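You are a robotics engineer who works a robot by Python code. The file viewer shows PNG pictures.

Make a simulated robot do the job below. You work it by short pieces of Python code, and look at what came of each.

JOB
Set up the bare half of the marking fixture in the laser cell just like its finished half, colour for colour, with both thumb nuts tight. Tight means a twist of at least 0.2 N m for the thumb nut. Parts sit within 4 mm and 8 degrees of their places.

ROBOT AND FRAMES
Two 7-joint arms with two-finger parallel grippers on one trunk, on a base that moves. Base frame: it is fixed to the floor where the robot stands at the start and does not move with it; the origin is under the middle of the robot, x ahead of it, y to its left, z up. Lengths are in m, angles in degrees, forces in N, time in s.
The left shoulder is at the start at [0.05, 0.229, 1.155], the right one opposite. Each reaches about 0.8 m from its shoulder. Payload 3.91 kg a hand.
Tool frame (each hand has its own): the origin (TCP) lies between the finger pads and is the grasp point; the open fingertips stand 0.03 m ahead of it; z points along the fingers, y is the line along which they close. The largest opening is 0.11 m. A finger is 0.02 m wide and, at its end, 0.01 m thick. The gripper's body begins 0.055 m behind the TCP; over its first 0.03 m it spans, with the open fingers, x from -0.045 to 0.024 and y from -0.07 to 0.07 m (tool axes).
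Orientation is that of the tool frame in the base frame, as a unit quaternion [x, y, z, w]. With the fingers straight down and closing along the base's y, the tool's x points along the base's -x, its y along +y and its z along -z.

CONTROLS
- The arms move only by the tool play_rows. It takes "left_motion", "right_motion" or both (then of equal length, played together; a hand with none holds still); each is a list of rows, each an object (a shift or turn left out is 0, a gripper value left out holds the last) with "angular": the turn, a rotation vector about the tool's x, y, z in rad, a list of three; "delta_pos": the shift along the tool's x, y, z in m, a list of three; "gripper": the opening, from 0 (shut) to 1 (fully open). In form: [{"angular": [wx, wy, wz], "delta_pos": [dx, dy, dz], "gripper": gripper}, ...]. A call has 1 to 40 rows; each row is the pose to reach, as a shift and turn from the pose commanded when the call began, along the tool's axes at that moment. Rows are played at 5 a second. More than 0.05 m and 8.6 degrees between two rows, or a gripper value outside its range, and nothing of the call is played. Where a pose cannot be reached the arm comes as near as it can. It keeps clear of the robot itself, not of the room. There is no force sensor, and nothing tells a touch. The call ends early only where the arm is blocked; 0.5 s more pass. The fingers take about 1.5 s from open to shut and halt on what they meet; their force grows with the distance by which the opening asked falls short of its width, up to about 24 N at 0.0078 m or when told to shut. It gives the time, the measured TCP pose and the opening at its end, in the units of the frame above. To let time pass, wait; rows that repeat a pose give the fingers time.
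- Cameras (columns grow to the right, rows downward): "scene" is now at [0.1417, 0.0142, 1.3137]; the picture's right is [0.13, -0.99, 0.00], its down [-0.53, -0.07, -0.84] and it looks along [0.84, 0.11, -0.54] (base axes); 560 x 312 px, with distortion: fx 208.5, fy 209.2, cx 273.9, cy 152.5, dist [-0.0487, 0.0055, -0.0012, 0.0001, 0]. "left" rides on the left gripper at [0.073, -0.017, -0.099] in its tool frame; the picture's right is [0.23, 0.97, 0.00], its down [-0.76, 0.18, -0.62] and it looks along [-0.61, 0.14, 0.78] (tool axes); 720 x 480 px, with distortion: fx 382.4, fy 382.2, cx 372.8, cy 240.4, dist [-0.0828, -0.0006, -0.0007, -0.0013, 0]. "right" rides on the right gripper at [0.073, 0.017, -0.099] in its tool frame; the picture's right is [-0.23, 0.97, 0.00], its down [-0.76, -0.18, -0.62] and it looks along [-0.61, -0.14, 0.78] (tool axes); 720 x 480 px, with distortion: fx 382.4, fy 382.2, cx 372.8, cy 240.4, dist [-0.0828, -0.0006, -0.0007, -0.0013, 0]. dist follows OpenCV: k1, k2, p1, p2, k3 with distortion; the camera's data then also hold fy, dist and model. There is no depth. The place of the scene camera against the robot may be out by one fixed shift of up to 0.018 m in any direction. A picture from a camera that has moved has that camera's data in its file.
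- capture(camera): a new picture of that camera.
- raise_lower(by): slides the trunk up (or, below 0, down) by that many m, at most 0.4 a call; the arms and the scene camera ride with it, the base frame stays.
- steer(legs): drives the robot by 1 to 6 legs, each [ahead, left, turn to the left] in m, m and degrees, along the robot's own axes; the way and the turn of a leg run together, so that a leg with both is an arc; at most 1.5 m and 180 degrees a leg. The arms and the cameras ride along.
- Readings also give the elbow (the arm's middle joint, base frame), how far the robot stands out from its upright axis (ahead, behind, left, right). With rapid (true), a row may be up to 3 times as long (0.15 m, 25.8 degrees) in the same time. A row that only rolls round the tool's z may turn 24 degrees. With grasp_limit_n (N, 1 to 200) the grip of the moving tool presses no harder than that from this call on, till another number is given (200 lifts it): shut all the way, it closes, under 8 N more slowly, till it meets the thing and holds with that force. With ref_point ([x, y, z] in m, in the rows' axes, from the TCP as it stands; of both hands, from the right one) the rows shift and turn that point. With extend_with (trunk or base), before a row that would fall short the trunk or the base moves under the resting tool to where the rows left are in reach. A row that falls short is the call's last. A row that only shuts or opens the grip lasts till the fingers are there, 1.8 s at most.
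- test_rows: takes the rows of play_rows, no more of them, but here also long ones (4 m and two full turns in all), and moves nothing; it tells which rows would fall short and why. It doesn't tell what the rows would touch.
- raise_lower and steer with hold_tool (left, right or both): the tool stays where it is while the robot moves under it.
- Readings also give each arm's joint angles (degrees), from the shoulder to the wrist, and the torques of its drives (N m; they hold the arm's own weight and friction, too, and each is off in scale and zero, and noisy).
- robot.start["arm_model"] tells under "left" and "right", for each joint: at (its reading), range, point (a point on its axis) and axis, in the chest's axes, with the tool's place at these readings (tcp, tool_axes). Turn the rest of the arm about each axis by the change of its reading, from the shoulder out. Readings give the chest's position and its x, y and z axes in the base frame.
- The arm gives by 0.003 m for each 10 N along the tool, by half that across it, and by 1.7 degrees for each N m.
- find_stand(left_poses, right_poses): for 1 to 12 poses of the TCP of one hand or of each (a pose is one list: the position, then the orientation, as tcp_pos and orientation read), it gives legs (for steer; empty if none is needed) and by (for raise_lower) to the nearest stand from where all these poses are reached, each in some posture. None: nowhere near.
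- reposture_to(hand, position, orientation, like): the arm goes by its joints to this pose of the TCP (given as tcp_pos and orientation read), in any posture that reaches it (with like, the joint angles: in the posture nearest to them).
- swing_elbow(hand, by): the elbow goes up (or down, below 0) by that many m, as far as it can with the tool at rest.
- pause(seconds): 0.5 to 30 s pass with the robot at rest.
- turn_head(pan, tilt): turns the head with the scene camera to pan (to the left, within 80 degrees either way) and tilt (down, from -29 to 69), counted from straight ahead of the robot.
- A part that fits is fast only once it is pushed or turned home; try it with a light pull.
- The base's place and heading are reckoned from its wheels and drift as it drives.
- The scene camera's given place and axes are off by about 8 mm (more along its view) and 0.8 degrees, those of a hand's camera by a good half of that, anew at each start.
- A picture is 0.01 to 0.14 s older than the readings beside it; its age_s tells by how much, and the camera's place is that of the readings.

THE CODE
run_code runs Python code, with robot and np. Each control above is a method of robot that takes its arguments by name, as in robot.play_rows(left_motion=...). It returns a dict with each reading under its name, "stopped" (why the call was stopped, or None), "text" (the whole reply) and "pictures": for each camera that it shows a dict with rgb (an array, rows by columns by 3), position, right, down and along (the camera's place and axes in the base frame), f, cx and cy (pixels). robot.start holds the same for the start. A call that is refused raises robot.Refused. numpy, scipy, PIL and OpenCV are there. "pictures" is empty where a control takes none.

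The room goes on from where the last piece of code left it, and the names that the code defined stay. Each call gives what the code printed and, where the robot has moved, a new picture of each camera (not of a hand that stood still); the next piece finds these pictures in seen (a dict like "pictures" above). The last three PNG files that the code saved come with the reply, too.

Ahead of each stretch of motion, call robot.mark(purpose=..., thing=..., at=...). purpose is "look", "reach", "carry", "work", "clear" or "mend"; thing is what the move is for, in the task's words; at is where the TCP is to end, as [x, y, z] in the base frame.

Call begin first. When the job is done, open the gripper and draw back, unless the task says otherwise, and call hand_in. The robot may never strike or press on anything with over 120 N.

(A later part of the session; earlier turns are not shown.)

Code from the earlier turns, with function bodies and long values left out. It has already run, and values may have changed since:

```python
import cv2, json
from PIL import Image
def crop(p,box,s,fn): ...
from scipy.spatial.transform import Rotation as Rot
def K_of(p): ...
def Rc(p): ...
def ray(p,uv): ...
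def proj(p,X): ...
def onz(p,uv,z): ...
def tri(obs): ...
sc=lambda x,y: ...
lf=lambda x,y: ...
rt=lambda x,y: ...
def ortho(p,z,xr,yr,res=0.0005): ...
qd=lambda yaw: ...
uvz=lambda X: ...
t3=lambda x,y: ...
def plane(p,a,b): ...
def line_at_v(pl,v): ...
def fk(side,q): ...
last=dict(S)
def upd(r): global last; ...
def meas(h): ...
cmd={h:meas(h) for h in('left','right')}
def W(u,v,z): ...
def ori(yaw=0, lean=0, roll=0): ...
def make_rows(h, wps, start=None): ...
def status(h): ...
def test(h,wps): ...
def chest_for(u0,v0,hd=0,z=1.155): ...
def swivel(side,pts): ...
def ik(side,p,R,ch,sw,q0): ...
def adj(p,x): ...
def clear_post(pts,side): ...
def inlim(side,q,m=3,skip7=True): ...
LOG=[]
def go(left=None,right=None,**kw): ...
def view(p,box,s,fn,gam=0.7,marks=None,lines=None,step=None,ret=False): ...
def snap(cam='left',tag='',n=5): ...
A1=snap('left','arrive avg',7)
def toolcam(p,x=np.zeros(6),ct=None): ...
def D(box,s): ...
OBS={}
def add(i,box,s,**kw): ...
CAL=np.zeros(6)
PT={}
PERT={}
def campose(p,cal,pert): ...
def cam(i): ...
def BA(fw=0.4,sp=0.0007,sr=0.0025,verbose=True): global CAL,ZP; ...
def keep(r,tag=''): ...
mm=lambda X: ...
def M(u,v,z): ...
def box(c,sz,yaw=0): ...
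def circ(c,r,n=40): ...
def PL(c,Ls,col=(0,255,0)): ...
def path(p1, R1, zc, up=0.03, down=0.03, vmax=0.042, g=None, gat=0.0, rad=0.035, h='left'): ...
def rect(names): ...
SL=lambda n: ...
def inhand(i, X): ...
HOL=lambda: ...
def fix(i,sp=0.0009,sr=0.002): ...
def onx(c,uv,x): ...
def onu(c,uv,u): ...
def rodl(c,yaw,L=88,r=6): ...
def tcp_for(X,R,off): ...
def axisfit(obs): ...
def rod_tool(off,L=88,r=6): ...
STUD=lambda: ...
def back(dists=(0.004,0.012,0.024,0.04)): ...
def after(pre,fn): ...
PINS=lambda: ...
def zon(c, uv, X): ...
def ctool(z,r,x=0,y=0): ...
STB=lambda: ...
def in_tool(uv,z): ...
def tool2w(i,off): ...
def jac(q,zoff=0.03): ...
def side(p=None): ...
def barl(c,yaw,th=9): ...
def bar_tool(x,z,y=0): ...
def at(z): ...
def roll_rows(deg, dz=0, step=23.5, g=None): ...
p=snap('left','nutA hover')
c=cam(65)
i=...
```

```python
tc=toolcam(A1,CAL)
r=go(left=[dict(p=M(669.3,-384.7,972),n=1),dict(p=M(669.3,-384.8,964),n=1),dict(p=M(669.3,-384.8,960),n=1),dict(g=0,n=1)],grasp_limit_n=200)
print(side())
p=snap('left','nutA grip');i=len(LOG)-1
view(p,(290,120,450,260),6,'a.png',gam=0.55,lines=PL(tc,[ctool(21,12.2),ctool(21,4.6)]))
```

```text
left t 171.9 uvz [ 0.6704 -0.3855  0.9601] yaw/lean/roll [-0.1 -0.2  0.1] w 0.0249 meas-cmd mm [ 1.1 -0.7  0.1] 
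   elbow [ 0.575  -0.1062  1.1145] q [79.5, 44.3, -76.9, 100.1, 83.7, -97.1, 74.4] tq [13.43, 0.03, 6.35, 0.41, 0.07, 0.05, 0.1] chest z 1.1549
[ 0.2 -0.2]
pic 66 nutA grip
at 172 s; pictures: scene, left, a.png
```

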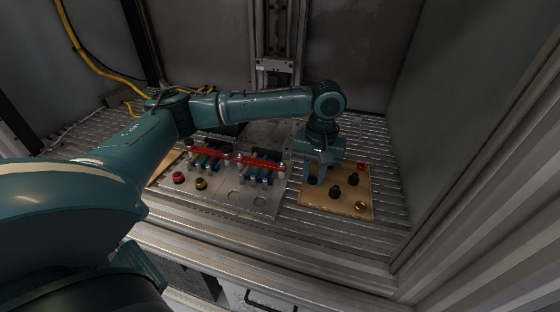

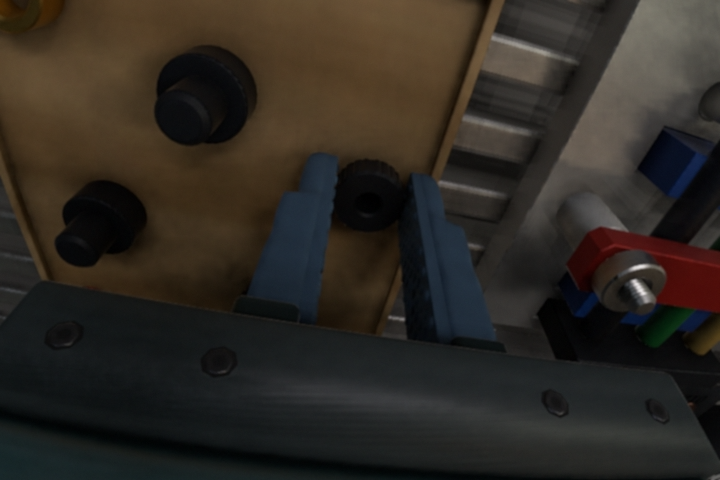

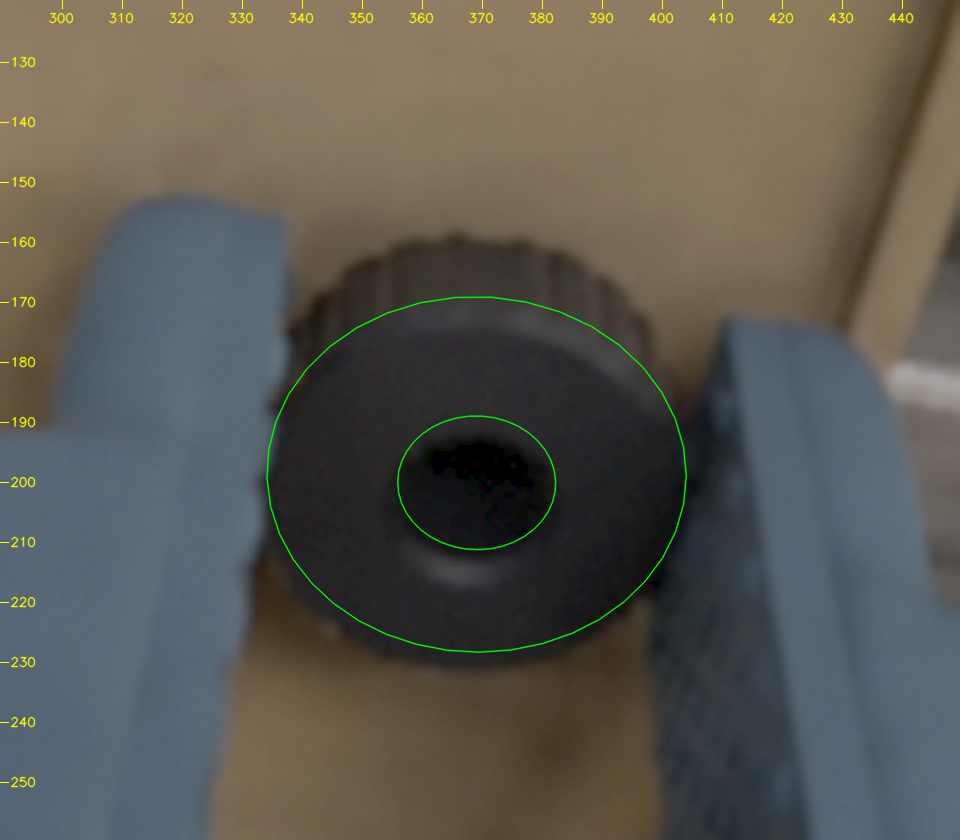

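```python
a=view(LOG[66],(140,35,270,155),5,'a.png',gam=0.5,ret=True)
b=view(LOG[66],(40,165,170,285),5,'a.png',gam=0.5,ret=True)
d=view(LOG[66],(560,210,690,330),5,'a.png',gam=0.6,ret=True)
Image.fromarray(np.hstack([a,b,d])).save('a.png')
def stretch(p,box,s,fn,lo=None,hi=None,lines=None,ret=False):
    im=p['rgb'].astype(np.float32);x0,y0,x1,y1=box
    c=im[y0:y1,x0:x1];lo=np.percentile(c,1) if lo is None else lo;hi=np.percentile(c,70) if hi is None else hi
    q=np.clip((im-lo)/(hi-lo),0,1)*255
    return view(q.astype(np.uint8),box,s,fn,gam=0.9,lines=lines,ret=ret)
stretch(LOG[66],(320,150,420,245),10,'b.png',lo=2,hi=40,lines=PL(tc,[ctool(21,12.2,-1.1,-0.1),ctool(21,4.9,-1.1,-0.1)]))
```

```text
at 172 s; pictures: a.png, b.png
```

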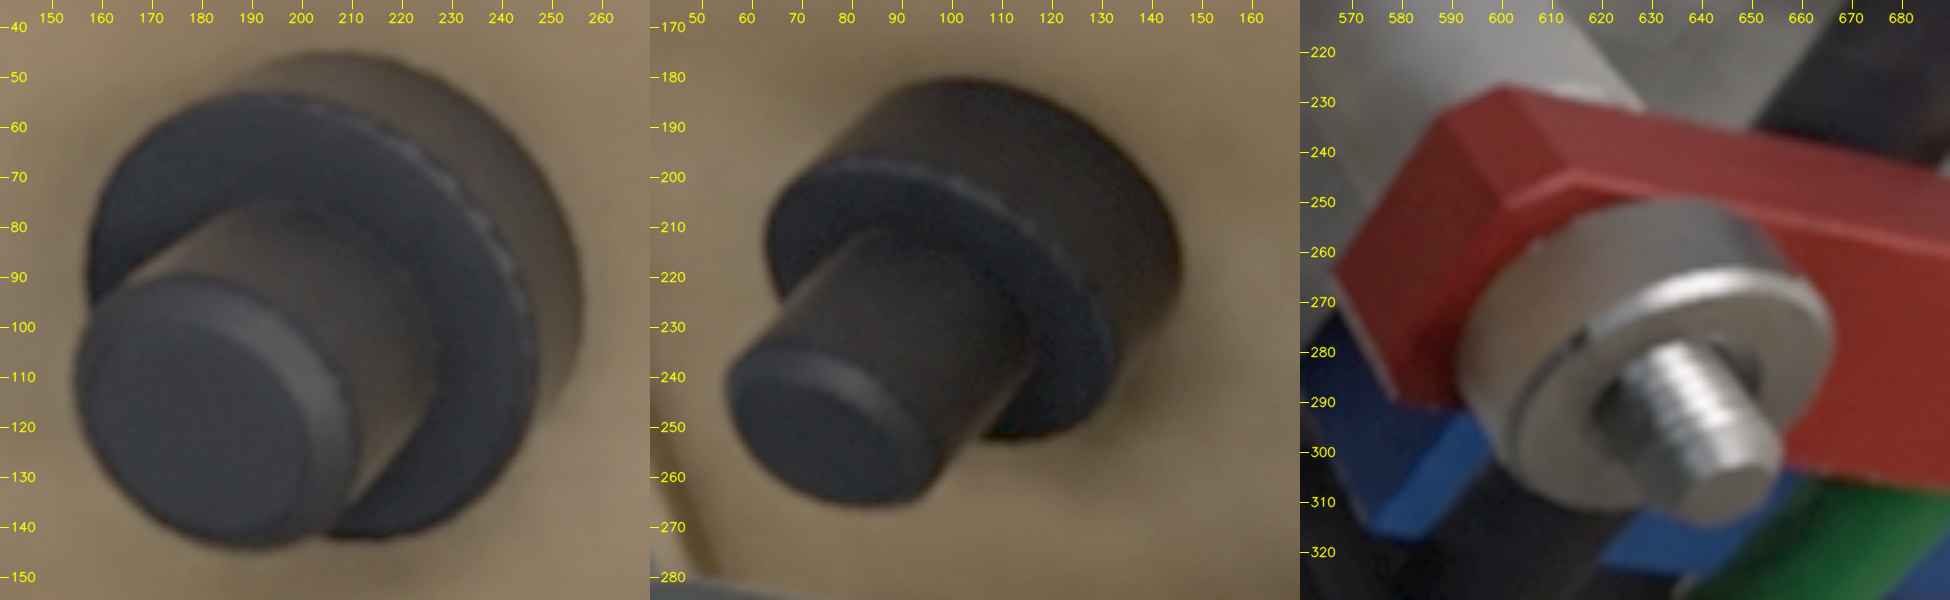

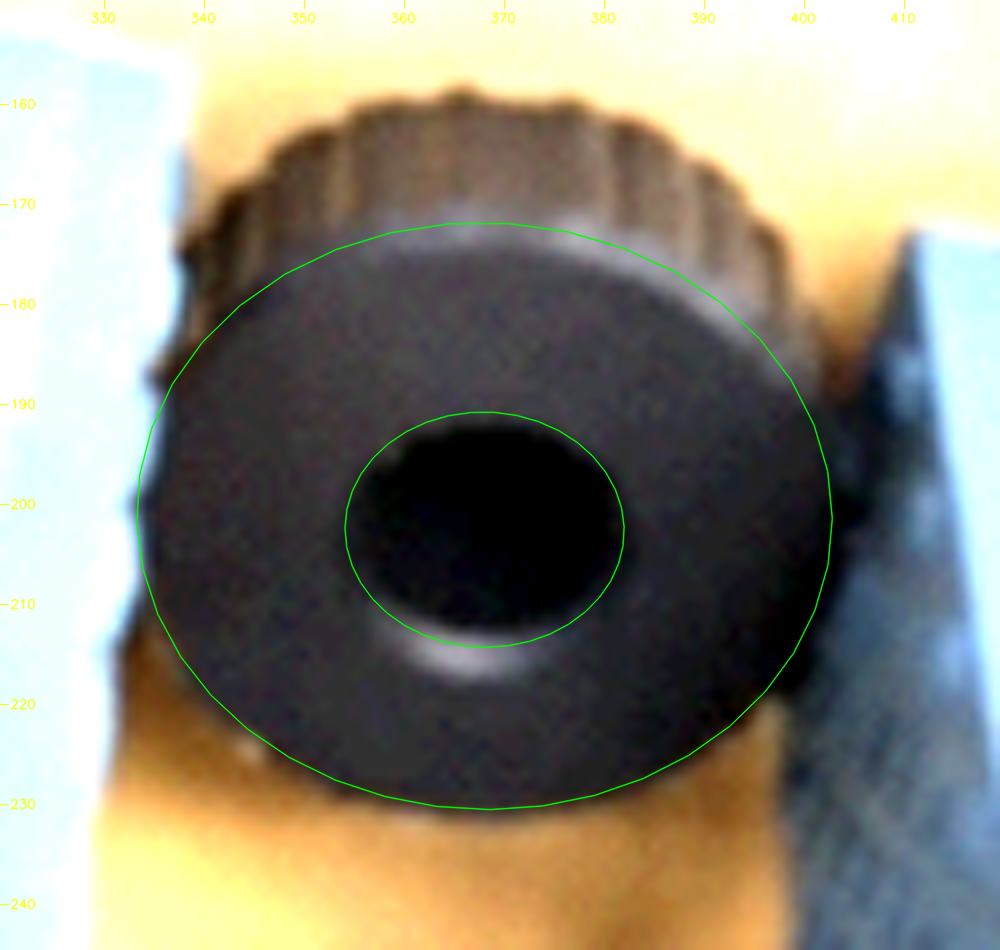

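```python
OBS.setdefault(66,{}).update(m1top=(177.6,118.3),m2top=(74.8,252),studR=(644,307.5))
fix(66)
c=cam(66)
print('tcp',mm(tool2w(66,[0,0,0])),'nut on 939',mm(onz(c,(368.2,203.3),0.939)),'on 940',mm(onz(c,(368.2,203.3),0.940)))
for z in(19,20,21): print(in_tool((368.2,203.3),z))
X,e=tri([(cam(64),(357.3,283.9)),(cam(65),(366.3,168.8))]);print(mm(X),e)
```

```text
fix 66 [ 0.3  0.7 -0.7] [-0.03 -0.02 -0.44] {'m1top': [1.0, 0.8], 'm2top': [-2.4, -0.9], 'studR': [-0.0, -0.1]}
tcp [ 669.6 -384.1  959.3] nut on 939 [ 670.5 -384.1  939. ] on 940 [ 669.8 -384.3  940. ]
[-0.05 -0.23 19.  ]
[-0.68 -0.1  20.  ]
[-1.32  0.03 21.  ]
[ 670.1 -384.4  938.6] [array([-0., -0.]), array([-0. ,  0.1])]
at 172 s; pictures: none, as the robot has not moved
```

```python
RN=ori(94)
off=np.array([-0.8,0,0])/1e3
tgt=M(658.5,-305.8,1022)-RN.apply(off)
print(mm(tgt))
wp=path(tgt,RN,1.032,up=0.045,down=0.002)
t=test('left',wp)
robot.mark(purpose='carry',thing='thumb nut',at=M(658.5,-306.6,1016).tolist())
if 'every row' in t['text']:
    r=go(left=wp)
    print(side(), last["left joints allow a turn about the tool's z of"])
    p=snap('left','nutA over stud');i=len(LOG)-1
    c=cam(i)
    view(p,(290,110,450,250),6,'a.png',gam=0.55,lines=PL(tc,[ctool(20.3,12.2,-0.9),ctool(20.3,4.9,-0.9)])+PL(c,[circ(M(658.7,-306,973.3),10),circ(M(658.7,-306,973.3),4)],(255,0,255)))
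```

```text
[ 658.6 -306.6 1022. ]
15 every row is in reach
left t 175.3 uvz [ 0.6599 -0.3081  1.0225] yaw/lean/roll [94.1  0.2 -0.1] w 0.0248 meas-cmd mm [ 1.4 -1.5  0.5] 
   elbow [ 0.5437 -0.0404  1.1403] q [84.9, 57.9, -72.6, 108.2, 91.4, -103.4, 164.3] tq [11.65, 0.55, 6.27, -0.04, -0.04, 0.19, 0.11] chest z 1.1516
[-0.4  0.2] [330.0, 0.0]
pic 67 nutA over stud
at 175 s; pictures: scene, left, a.png
```

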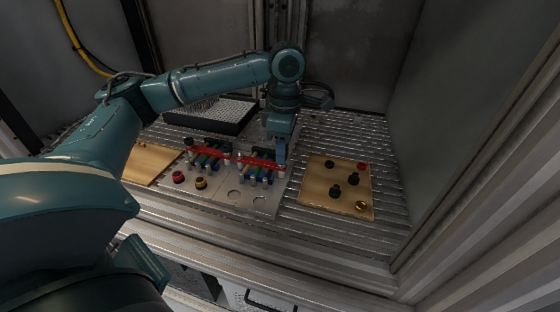

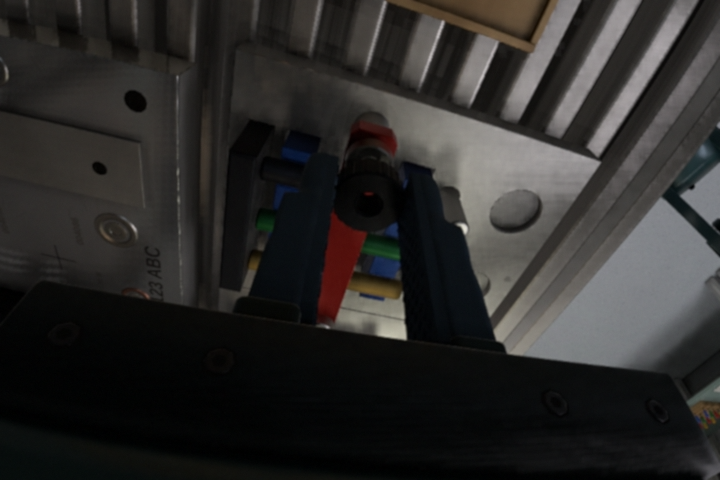

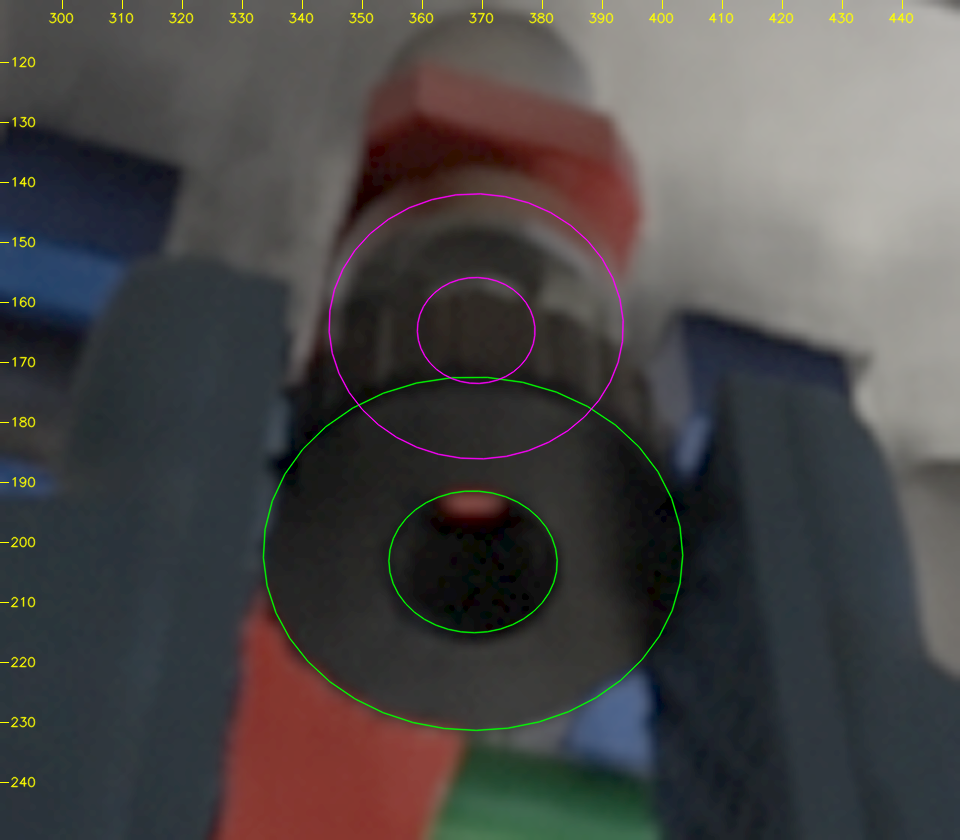

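```python
c=cam(67)
def marks(i,keys):
    c=cam(i);return {k:np.round(proj(c,PT[k]),1) for k in keys}
mk=marks(67,['pR','cFR','cBR','bh','bh2','st2','bpR','stopTnr','stopTfr','clF','clB']);print(mk)
a=view(LOG[67],(440,130,620,260),5,'a.png',gam=0.7,marks=list(mk.values()),lines=PL(c,[circ(PT['pR'],15)]))
b=view(LOG[67],(70,30,300,260),4,'b.png',gam=0.6,marks=list(mk.values()))
```

```text
{'pR': array([514.2, 211.8]), 'cFR': array([600. , 159.4]), 'cBR': array([235.7,  47.7]), 'bh': array([135.3,  99.6]), 'bh2': array([ 99. , 166.1]), 'st2': array([364.9, 294.8]), 'bpR': array([455.9, 230.8]), 'stopTnr': array([334.9, 488.7]), 'stopTfr': array([333.3, 490.1]), 'clF': array([475.4, 332.4]), 'clB': array([219.7, 281.4])}
at 175 s; pictures: a.png, b.png
```

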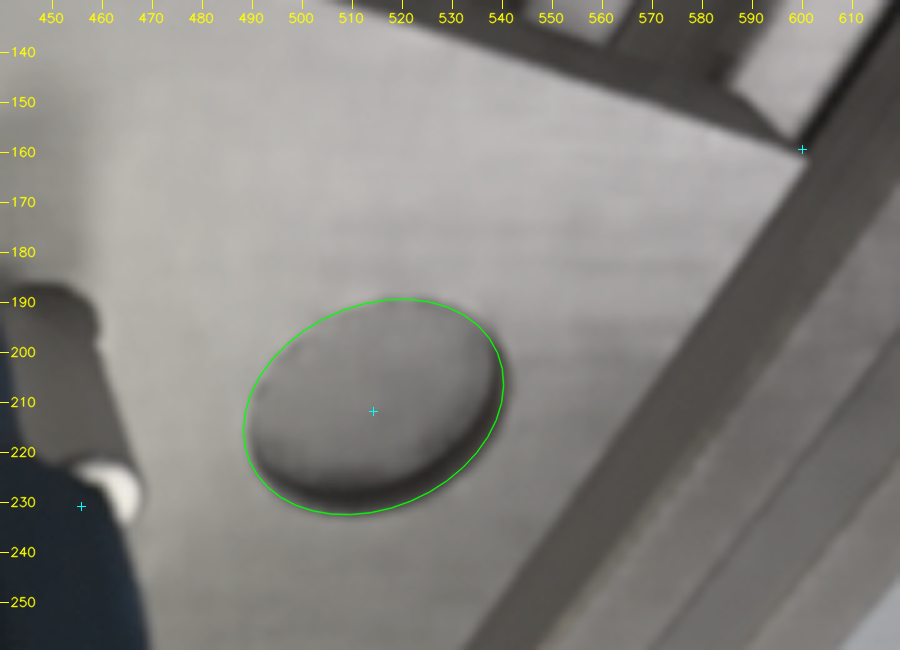

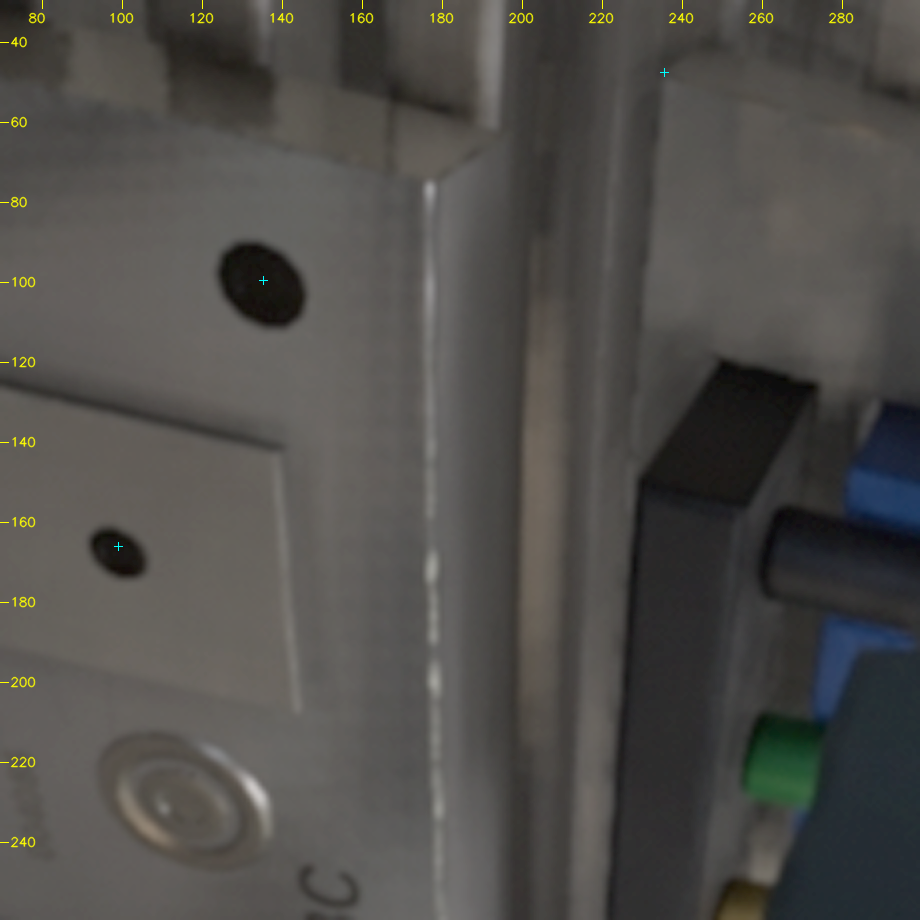

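```python
OBS.setdefault(67,{}).update(pR=(515.2,211.6),cFR=(601.3,161.3),bh=(135,100.5),bh2=(99,167.6))
fix(67)
print('nut axis',mm(tool2w(67,[-0.9,0,34])),'tcp',mm(tool2w(67,[0,0,0])),'stud',mm(PT['studR']))
c=cam(67)
stretch(LOG[67],(325,120,415,200),10,'a.png',lo=2,hi=110,lines=PL(c,[circ(M(658.7,-306,972.7),10),circ(M(658.7,-306,966),10)],(255,0,255)))
```

```text
fix 67 [ 0.4 -0.1 -0.8] [ 0.02  0.01 -0.02] {'pR': [-0.1, 1.2], 'cFR': [-0.1, -0.9], 'bh': [0.2, 0.2], 'bh2': [-0.1, -0.3]}
nut axis [ 658.9 -305.8  987.2] tcp [ 658.9 -306.7 1021.2] stud [ 658.7 -306.   982.6]
at 175 s; pictures: a.png
```

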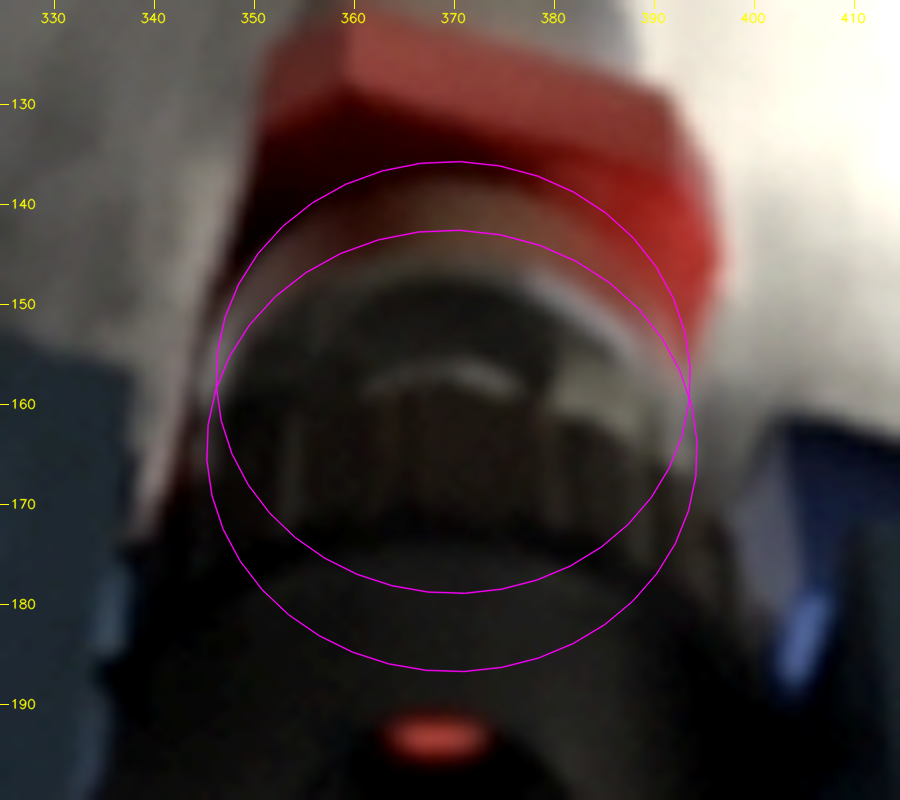

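```python
r=go(left=[dict(p=M(658.4,-306.7,1019),n=1),dict(p=M(658.4,-306.7,1016.5),n=1),dict(p=M(658.4,-306.7,1014.5),n=1)])
print(side())
p=snap('left','nutA on stud');i=len(LOG)-1
def track(i,j,keys,h=9):
    # carry landmark pixels from picture j to picture i (same view direction) by template matching
    out={}
    a=cv2.cvtColor(LOG[j]['rgb'],cv2.COLOR_RGB2GRAY).astype(np.float32);b=cv2.cvtColor(LOG[i]['rgb'],cv2.COLOR_RGB2GRAY).astype(np.float32)
    for k in keys:
        hh=32 if k in('pR','pL') else 14
        p0=np.array(OBS[j][k],np.float32);g=proj(campose(LOG[i],CAL,PERT.get(j,np.zeros(6))),PT[k])-proj(cam(j),PT[k])+p0
        T=cv2.getRectSubPix(a,(2*hh+1,2*hh+1),tuple(map(float,p0)));S=cv2.getRectSubPix(b,(2*hh+1+2*h,2*hh+1+2*h),tuple(map(float,g)))
        m=cv2.matchTemplate(S,T,cv2.TM_CCOEFF_NORMED);y,x=np.unravel_index(m.argmax(),m.shape)
        if 0<x<2*h and 0<y<2*h and m.max()>0.8:
            dx=(m[y,x-1]-m[y,x+1])/2/(m[y,x-1]-2*m[y,x]+m[y,x+1]);dy=(m[y-1,x]-m[y+1,x])/2/(m[y-1,x]-2*m[y,x]+m[y+1,x])
            out[k]=tuple(g+[x+dx-h,y+dy-h])
    OBS.setdefault(i,{}).update(out);return out
track(i,67,['pR','cFR','bh','bh2']);fix(i,sp=0.002)
print('tcp',mm(tool2w(i,[0,0,0])))
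stretch(p,(320,130,420,245),8,'b.png',lo=2,hi=70,lines=PL(tc,[ctool(20.3,12.2,-0.9),ctool(20.3,4.9,-0.9)]))
```

```text
left t 176.1 uvz [ 0.6586 -0.3067  1.0161] yaw/lean/roll [94.1  0.1 -0.1] w 0.0248 meas-cmd mm [ 0.2 -0.   1.6] 
   elbow [ 0.5358 -0.0402  1.1402] q [84.2, 58.0, -72.8, 108.5, 90.8, -102.7, 164.2] tq [10.39, 0.54, 5.66, -0.33, 0.25, -0.1, 0.06] chest z 1.1516
[ 1.3 -0.5]
pic 68 nutA on stud
fix 68 [ 0.1 -0.6  0.2] [ 0.01 -0.02  0.11] {'pR': [-0.7, 0.8], 'cFR': [0.5, -1.4], 'bh': [0.3, 0.3], 'bh2': [-0.2, -0.1]}
tcp [ 658.5 -307.3 1014.7]
at 176 s; pictures: scene, left, b.png
```

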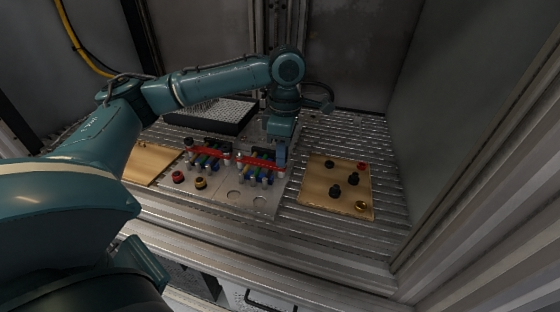

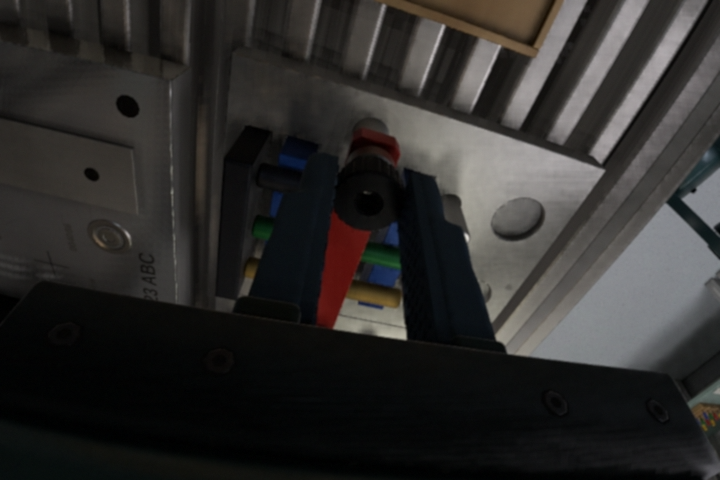

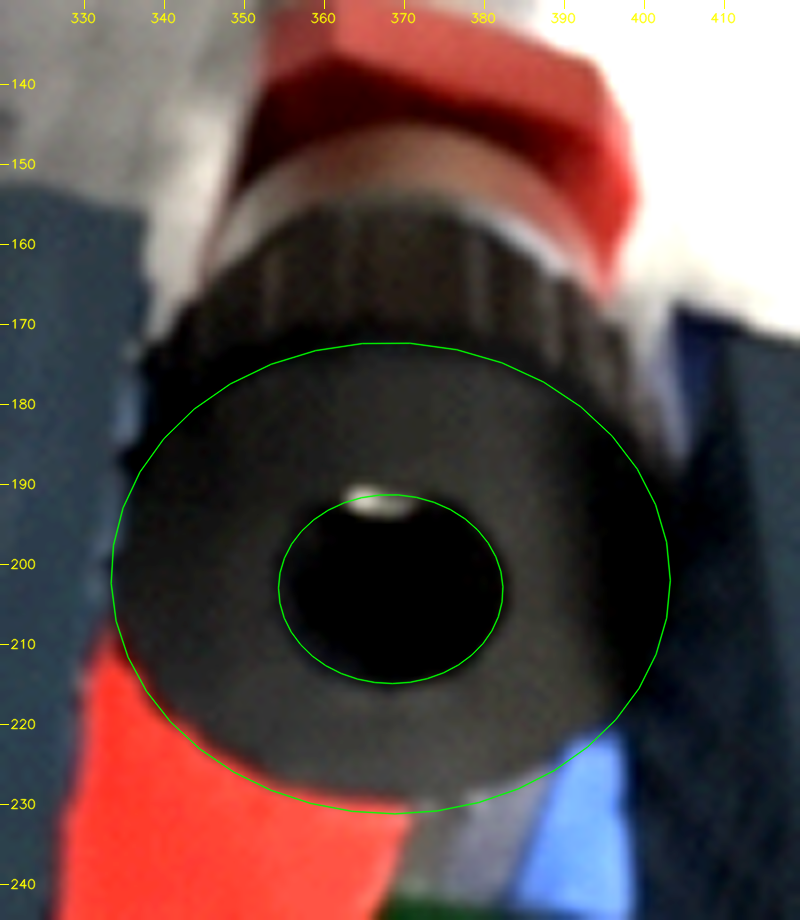

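```python
def roll(deg,dz=0,ref=(0,0,0),g=None,step=23.5,extra=None,**kw):
    rows=roll_rows(deg,dz,step=step,g=g);ref=np.array(ref)/1e3
    for x in rows:
        x['delta_pos']=(np.array(x['delta_pos'])+ref-Rot.from_rotvec(x['angular']).apply(ref)).tolist()
    p0,R0=cmd['left'];e=rows[-1]
    end=(p0+R0.apply(e['delta_pos']),R0*Rot.from_rotvec(e['angular']))
    r=upd(robot.play_rows(left_motion=rows,**kw))
    if r['stopped']: print('STOPPED',r['stopped'],r['text']);cmd['left']=meas('left')
    else: cmd['left']=end
    status('left');print('side',side(),'cmd',mm(cmd['left'][0]),last["left joints allow a turn about the tool's z of"]);return r
robot.mark(purpose='work',thing='thumb nut',at=M(658.5,-306.3,1013).tolist())
try:
    r=roll(326,1.4,ref=(-0.7,0,0))
    p=snap('left','nutA turn 1');i=len(LOG)-1
    stretch(p,(320,130,420,245),8,'b.png',lo=2,hi=70,lines=PL(tc,[ctool(20.3,12.2,-0.9),ctool(20.3,4.9,-0.9)]))
except robot.Refused as e: print('refused',e)
```

```text
left t 179.5 uvz [ 0.6586 -0.3067  1.0147] yaw/lean/roll [128.2  -0.    0.1] w 0.0248 meas-cmd mm [-0.1 -0.2  1.6] 
   elbow [ 0.5424 -0.0402  1.1385] q [82.3, 58.0, -71.3, 108.5, 90.1, -102.8, -162.1] tq [10.02, 0.47, 5.5, -0.44, -0.05, -0.14, 0.07] chest z 1.1545
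side [ 0.  -1.2] cmd [ 658.8 -306.6 1013.1] [10.0, -330.0]
pic 69 nutA turn 1
at 179 s; pictures: scene, left, b.png
```

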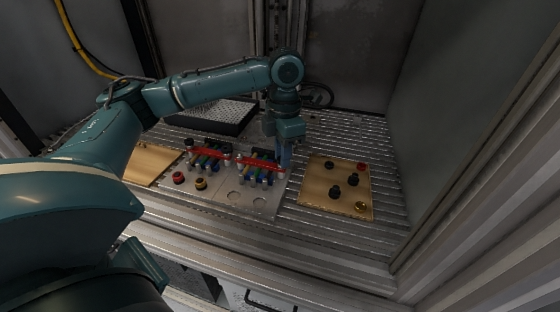

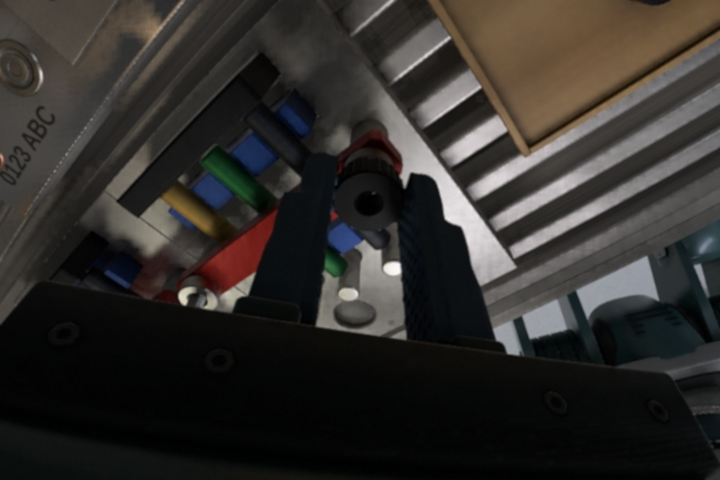

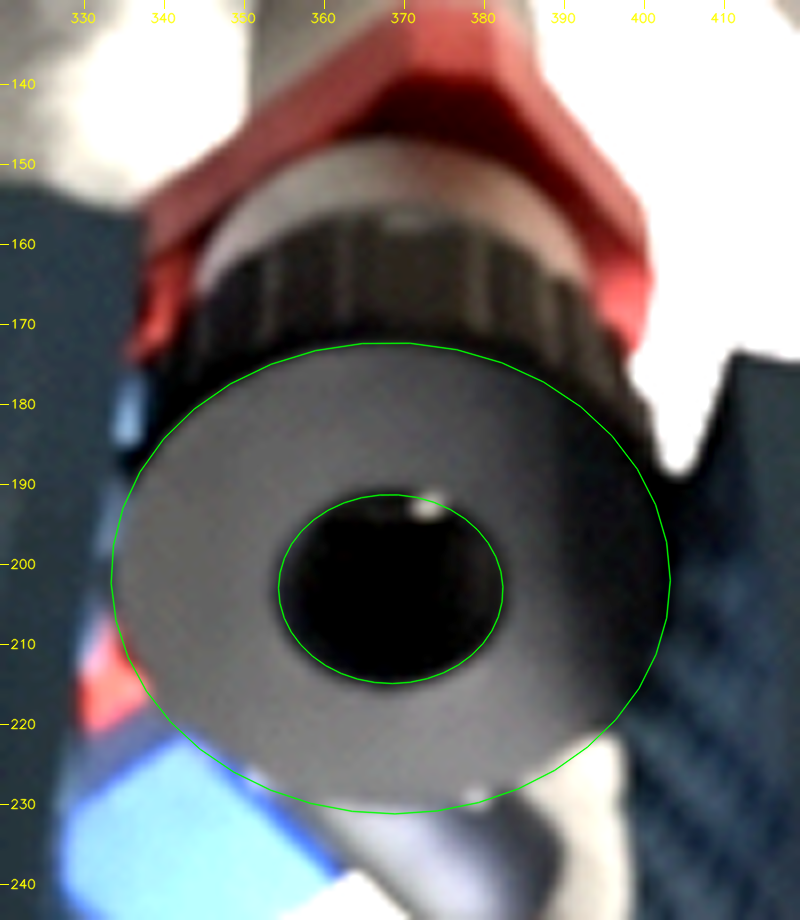

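```python
p0,R0=cmd['left']
r=go(left=[dict(p=p0+[0,0,0.003],n=1)])
p=snap('left','nutA pull');i=len(LOG)-1
def shift_px(i,j,pt,hh=14,h=8):
    a=cv2.cvtColor(LOG[j]['rgb'],cv2.COLOR_RGB2GRAY).astype(np.float32);b=cv2.cvtColor(LOG[i]['rgb'],cv2.COLOR_RGB2GRAY).astype(np.float32)
    T=cv2.getRectSubPix(a,(2*hh+1,2*hh+1),tuple(map(float,pt)));S=cv2.getRectSubPix(b,(2*hh+1+2*h,2*hh+1+2*h),tuple(map(float,pt)))
    m=cv2.matchTemplate(S,T,cv2.TM_CCOEFF_NORMED);y,x=np.unravel_index(m.argmax(),m.shape)
    if not(0<x<2*h and 0<y<2*h): return None
    dx=(m[y,x-1]-m[y,x+1])/2/(m[y,x-1]-2*m[y,x]+m[y,x+1]);dy=(m[y-1,x]-m[y+1,x])/2/(m[y-1,x]-2*m[y,x]+m[y+1,x])
    return np.round([x+dx-h,y+dy-h,m.max()],2)
for pt in[(372,138),(392,268),(196,296),(515,268),(215,160),(368,203)]: print(pt,shift_px(i,69,pt,hh=11))
X=np.array([M(658.7,-306,966),PT['bpR'],PT['studL'],PT['cFR']])
print('if free:',np.round(proj(campose(LOG[i],CAL,np.zeros(6)),X)-proj(campose(LOG[69],CAL,np.zeros(6)),X),2))
```

```text
left t 179.9 uvz [ 0.6587 -0.3067  1.0147] yaw/lean/roll [128.1   0.    0.3] w 0.0248 meas-cmd mm [-0.  -0.2 -1.4] 
   elbow [ 0.5406 -0.0373  1.1378] q [82.4, 58.0, -71.2, 108.5, 90.2, -102.9, -162.1] tq [12.83, 0.53, 7.42, -0.71, -0.08, -0.17, 0.03] chest z 1.1543
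pic 70 nutA pull
(372, 138) [-0.21 -0.06  1.  ]
(392, 268) [ 0.67 -0.24  0.97]
(196, 296) [2.85 1.44 0.94]
(515, 268) [ 2.55 -1.92  0.99]
(215, 160) [0.81 1.92 0.99]
(368, 203) [-0.07  0.05  0.99]
if free: [[ 0.08 -3.41]
 [-0.25 -4.04]
 [ 2.09 -4.54]
 [-1.44 -3.25]]
at 180 s; pictures: scene
```

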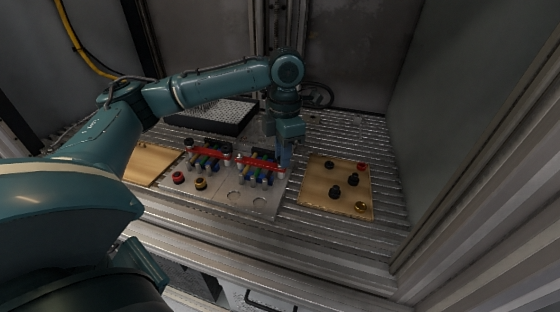

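```python
c=cam(70)
mk=marks(70,['pL','cFR','bpR','bpM','studL','clB','fnR']);print(mk)
view(LOG[70],(320,230,540,340),6,'a.png',gam=0.7,marks=list(mk.values()),lines=PL(c,[circ(PT['pL'],15)]+PINS()))
view(LOG[70],(80,170,240,330),6,'b.png',gam=0.7,marks=list(mk.values()))
```

```text
{'pL': array([358.5, 310.2]), 'cFR': array([520.7, 259.8]), 'bpR': array([394.9, 264.2]), 'bpM': array([350.5, 289.8]), 'studL': array([196.5, 306.4]), 'clB': array([109.6, 190.5]), 'fnR': array([152.1, 347. ])}
at 180 s; pictures: a.png, b.png
```

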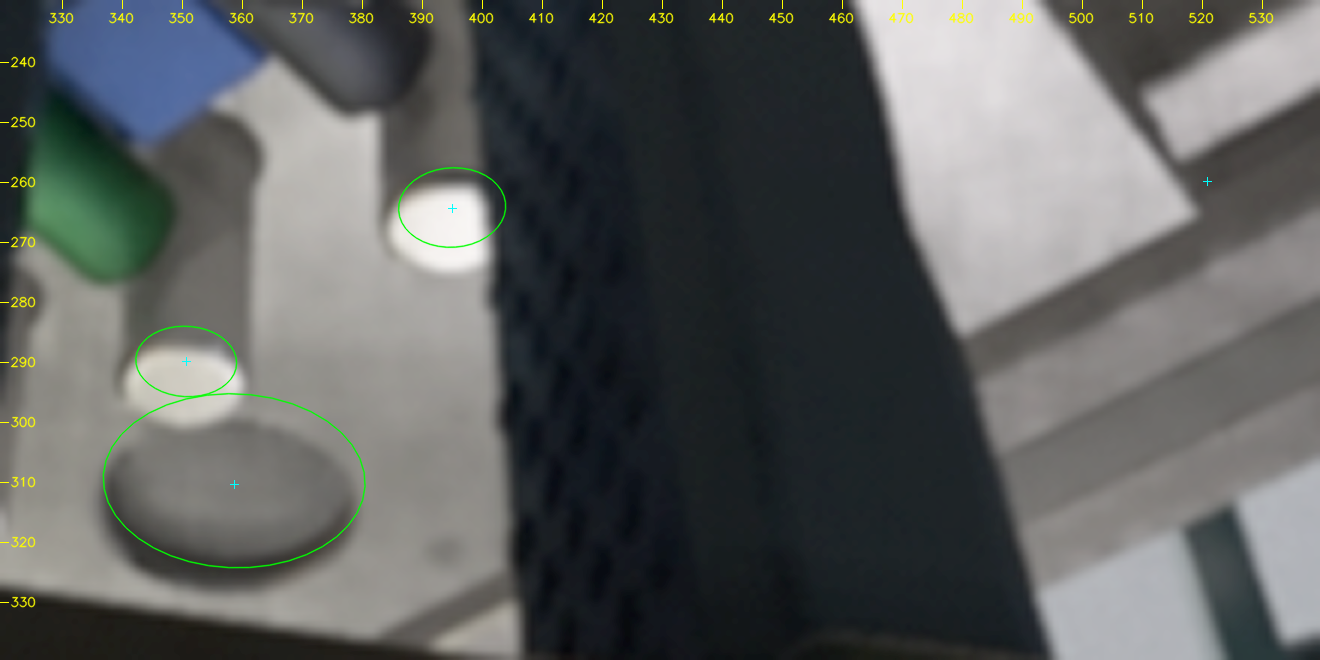

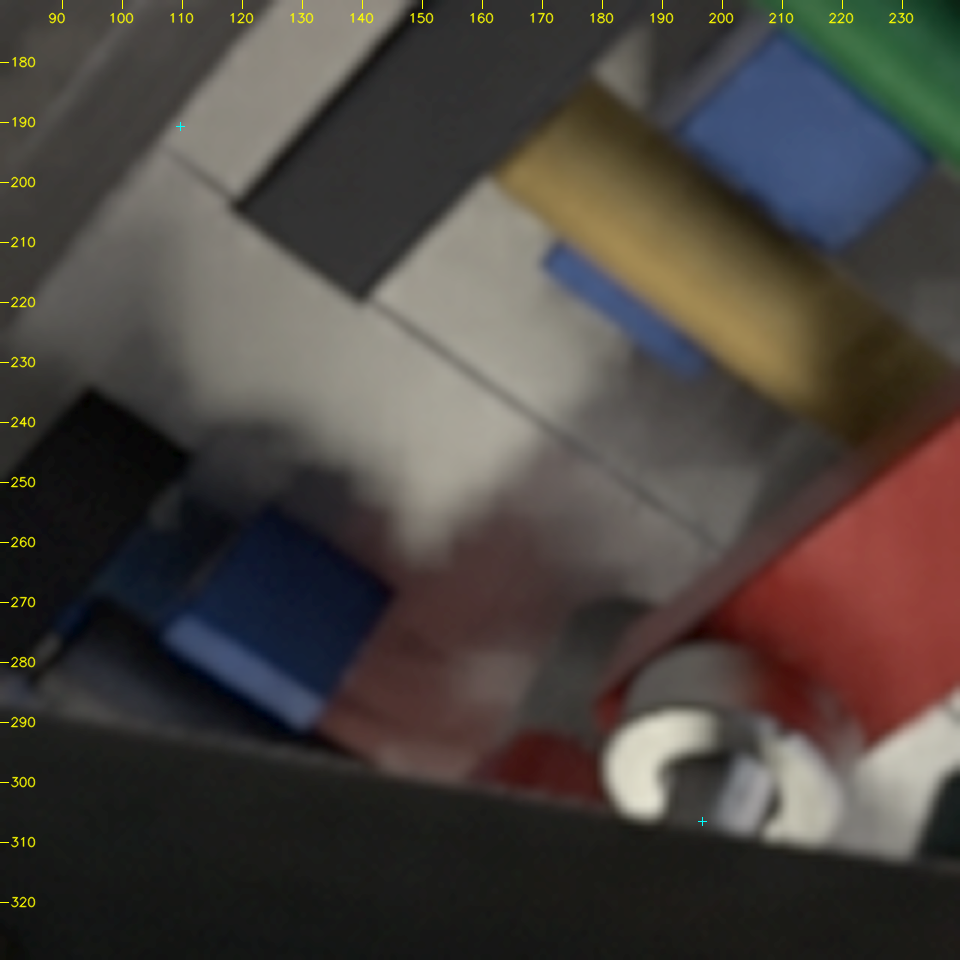

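```python
OBS[70]=dict(pL=(357.5,313.8),cFR=(519.8,265.2),bpR=(393.8,268.3),bpM=(350.2,294.4),clB=(106.3,194))
fix(70,sp=0.003)
print('tcp',mm(tool2w(70,[0,0,0])),'nut top',mm(tool2w(70,[-0.6,0,20.3])))
```

```text
fix 70 [ 0.5 -0.9 -2.4] [-0.04  0.    0.12] {'pL': [-0.1, 0.1], 'cFR': [0.6, -1.4], 'bpR': [0.0, 0.6], 'bpM': [-1.0, 0.0], 'clB': [0.4, 0.0]}
tcp [ 659.2 -307.5 1013.7] nut top [ 658.9 -307.   993.4]
at 180 s; pictures: none, as the robot has not moved
```

```python
def turn_wp(y0,y1,p0,p1,step=23.5):
    n=int(np.ceil(abs(y1-y0)/step))+1;w=np.ones(n);w[0]=w[-1]=0.5;s=np.cumsum(w)/w.sum()
    return [dict(p=p0+(p1-p0)*k,R=ori(y0+(y1-y0)*k),n=1) for k in s]
YAW=94-326
def stroke(uv,z0,ya,yb,dz,gopen=0.031):
    global YAW
    a=M(*uv,z0);b=M(*uv,z0-dz)
    wp=[dict(g=gopen,n=1)]+turn_wp(YAW,ya,cmd['left'][0],a)+[dict(g=0,n=1)]+turn_wp(ya,yb,a,b)
    robot.mark(purpose='work',thing='thumb nut',at=b.tolist())
    r=go(left=wp);YAW=yb;print('side',side());return r
r=stroke((658.6,-306.2),1010.6,94,94-326,1.2)
p=snap('left','nutA turn 2');i=len(LOG)-1
track(i,70,['pL','cFR','bpR','bpM','clB']);fix(i,sp=0.003);print('tcp',mm(tool2w(i,[0,0,0])))
stretch(p,(320,130,420,250),8,'b.png',lo=2,hi=70,lines=PL(tc,[ctool(16.3,12.2,0),ctool(16.3,4.9,0)]))
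```

```text
left t 187.6 uvz [ 0.6599 -0.3084  1.0101] yaw/lean/roll [127.8   0.4   0. ] w 0.0248 meas-cmd mm [ 1.3 -2.2  0.7] 
   elbow [ 0.5413 -0.0374  1.1341] q [83.0, 58.0, -72.7, 108.5, 90.2, -102.2, -162.3] tq [11.27, 0.05, 6.42, -0.48, -0.17, -0.04, 0.08] chest z 1.1542
side [-0.6 -1. ]
pic 71 nutA turn 2
fix 71 [ 0.4 -1.   0. ] [0.   0.06 0.13] {'pL': [-0.5, 1.2], 'cFR': [0.8, -2.0], 'bpR': [0.0, 0.3], 'bpM': [-0.8, -0.2], 'clB': [0.6, 0.1]}
tcp [ 659.  -307.2 1009.4]
at 188 s; pictures: scene, left, b.png
```

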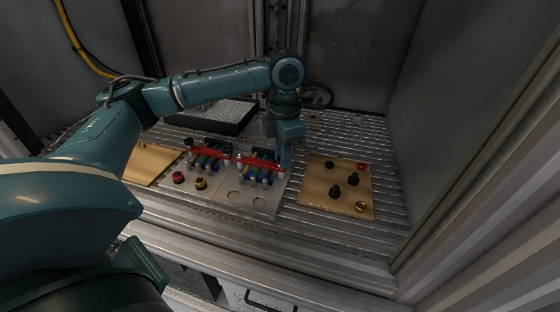

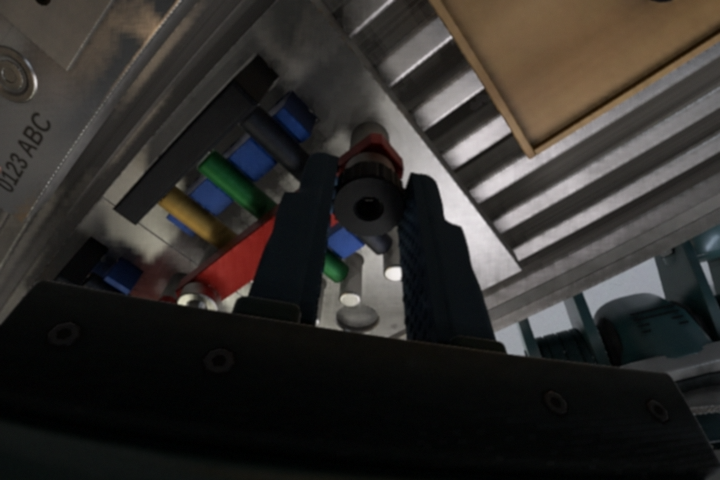

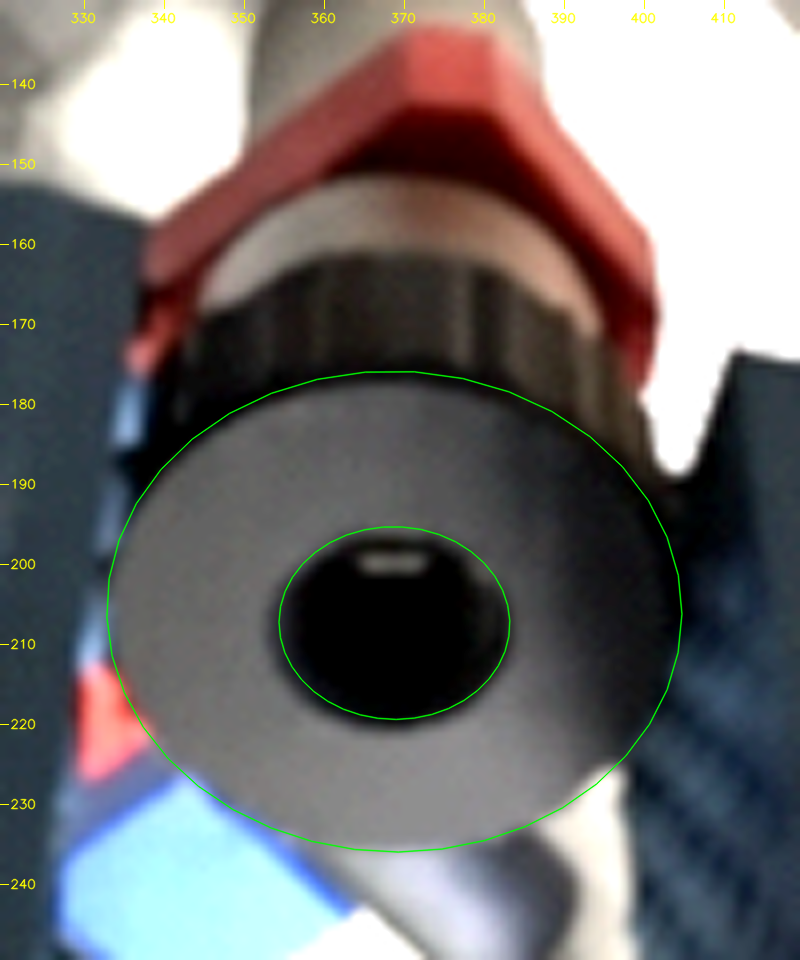

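```python
r=stroke((658.5,-306.3),1009.2,94,94-326,1.15)
p=snap('left','nutA turn 3');i=len(LOG)-1
track(i,71,['pL','cFR','bpR','bpM','clB']);fix(i,sp=0.003);print('tcp',mm(tool2w(i,[0,0,0])))
print(shift_px(i,71,(368,213),hh=18),shift_px(i,71,(372,141),hh=11))
stretch(p,(320,130,420,250),8,'b.png',lo=2,hi=70,lines=PL(tc,[ctool(16.3,12.2,0),ctool(16.3,4.9,0)]))
```

```text
left t 195.6 uvz [ 0.6586 -0.3078  1.0087] yaw/lean/roll [128.1  -0.1  -0. ] w 0.0249 meas-cmd mm [ 0.1 -1.5  0.6] 
   elbow [ 0.5397 -0.0396  1.1362] q [81.9, 58.1, -71.5, 108.8, 89.5, -102.2, -162.1] tq [11.17, 1.0, 6.67, 0.11, -0.04, 0.01, 0.08] chest z 1.1545
side [-0.1 -0.5]
pic 72 nutA turn 3
fix 72 [ 0.5 -1.1 -0. ] [0.03 0.03 0.42] {'pL': [-0.4, 1.5], 'cFR': [1.5, -2.9], 'bpR': [-0.4, 0.3], 'bpM': [-0.4, -0.5], 'clB': [0.5, 0.4]}
tcp [ 659.  -307.4 1008. ]
[-0.11  0.27  0.96] [-0.09  1.95  1.  ]
at 196 s; pictures: scene, b.png
```

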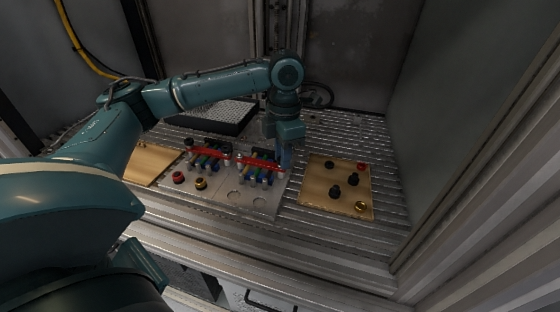

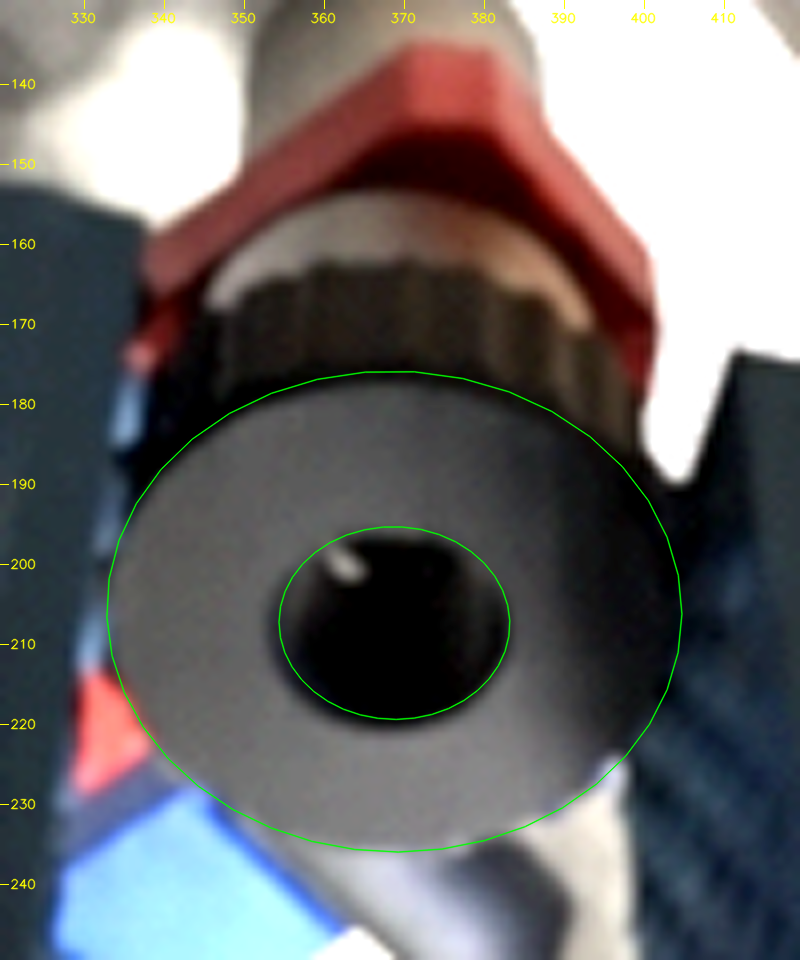

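```python
def tq7(n=4):
    v=[upd(robot.capture(camera='left'))['left_joint torques'][6] for _ in range(n)];return float(np.mean(v))
def screw_on(yb,step=110,pitch=1.3,lim=0.2):
    # keep turning clockwise to yaw yb; stop once the wrist torque shows the nut is seated
    global YAW
    while True:
        t=tq7();print('yaw',YAW,'tq7',round(t,3))
        if abs(t-0.09)>lim or YAW<=yb+1: return t
        y=max(yb,YAW-step);a=cmd['left'][0];b=a-[0,0,pitch*(YAW-y)/360e3]
        go(left=turn_wp(YAW,y,a,b));YAW=y
r=stroke((658.5,-306.3),1007.9,94,94-109,0.4)
t=screw_on(94-326,step=109)
p=snap('left','nutA turn 4');i=len(LOG)-1
if YAW<-230: print(shift_px(i,72,(368,213),hh=18),shift_px(i,72,(372,142),hh=11))
stretch(p,(320,130,420,250),8,'b.png',lo=2,hi=70,lines=PL(tc,[ctool(16.3,12.2,0),ctool(16.3,4.9,0)]))
```

```text
left t 201.4 uvz [ 0.6586 -0.3073  1.0082] yaw/lean/roll [-14.7  -0.    0.2] w 0.0247 meas-cmd mm [ 0.1 -1.   0.7] 
   elbow [ 0.5386 -0.04    1.1368] q [81.1, 58.1, -71.2, 108.9, 89.0, -102.3, 55.3] tq [11.28, 0.69, 6.4, -0.02, -0.14, 0.03, 0.06] chest z 1.1572
side [-0.6 -0.6]
Traceback (most recent call last):
  File "code111", line 12, in <module>
    t=screw_on(94-326,step=109)
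  File "code111", line 7, in screw_on
    t=tq7();print('yaw',YAW,'tq7',round(t,3))
  File "code111", line 2, in tq7
    v=[upd(robot.capture(camera='left'))['left_joint torques'][6] for _ in range(n)];return float(np.mean(v))
       ~~~~~~~~~~~~~~~~~~~~~~~~~~~~~~~~~^^^^^^^^^^^^^^^^^^^^^^
KeyError: 'left_joint torques'
at 201 s; pictures: scene, left
```

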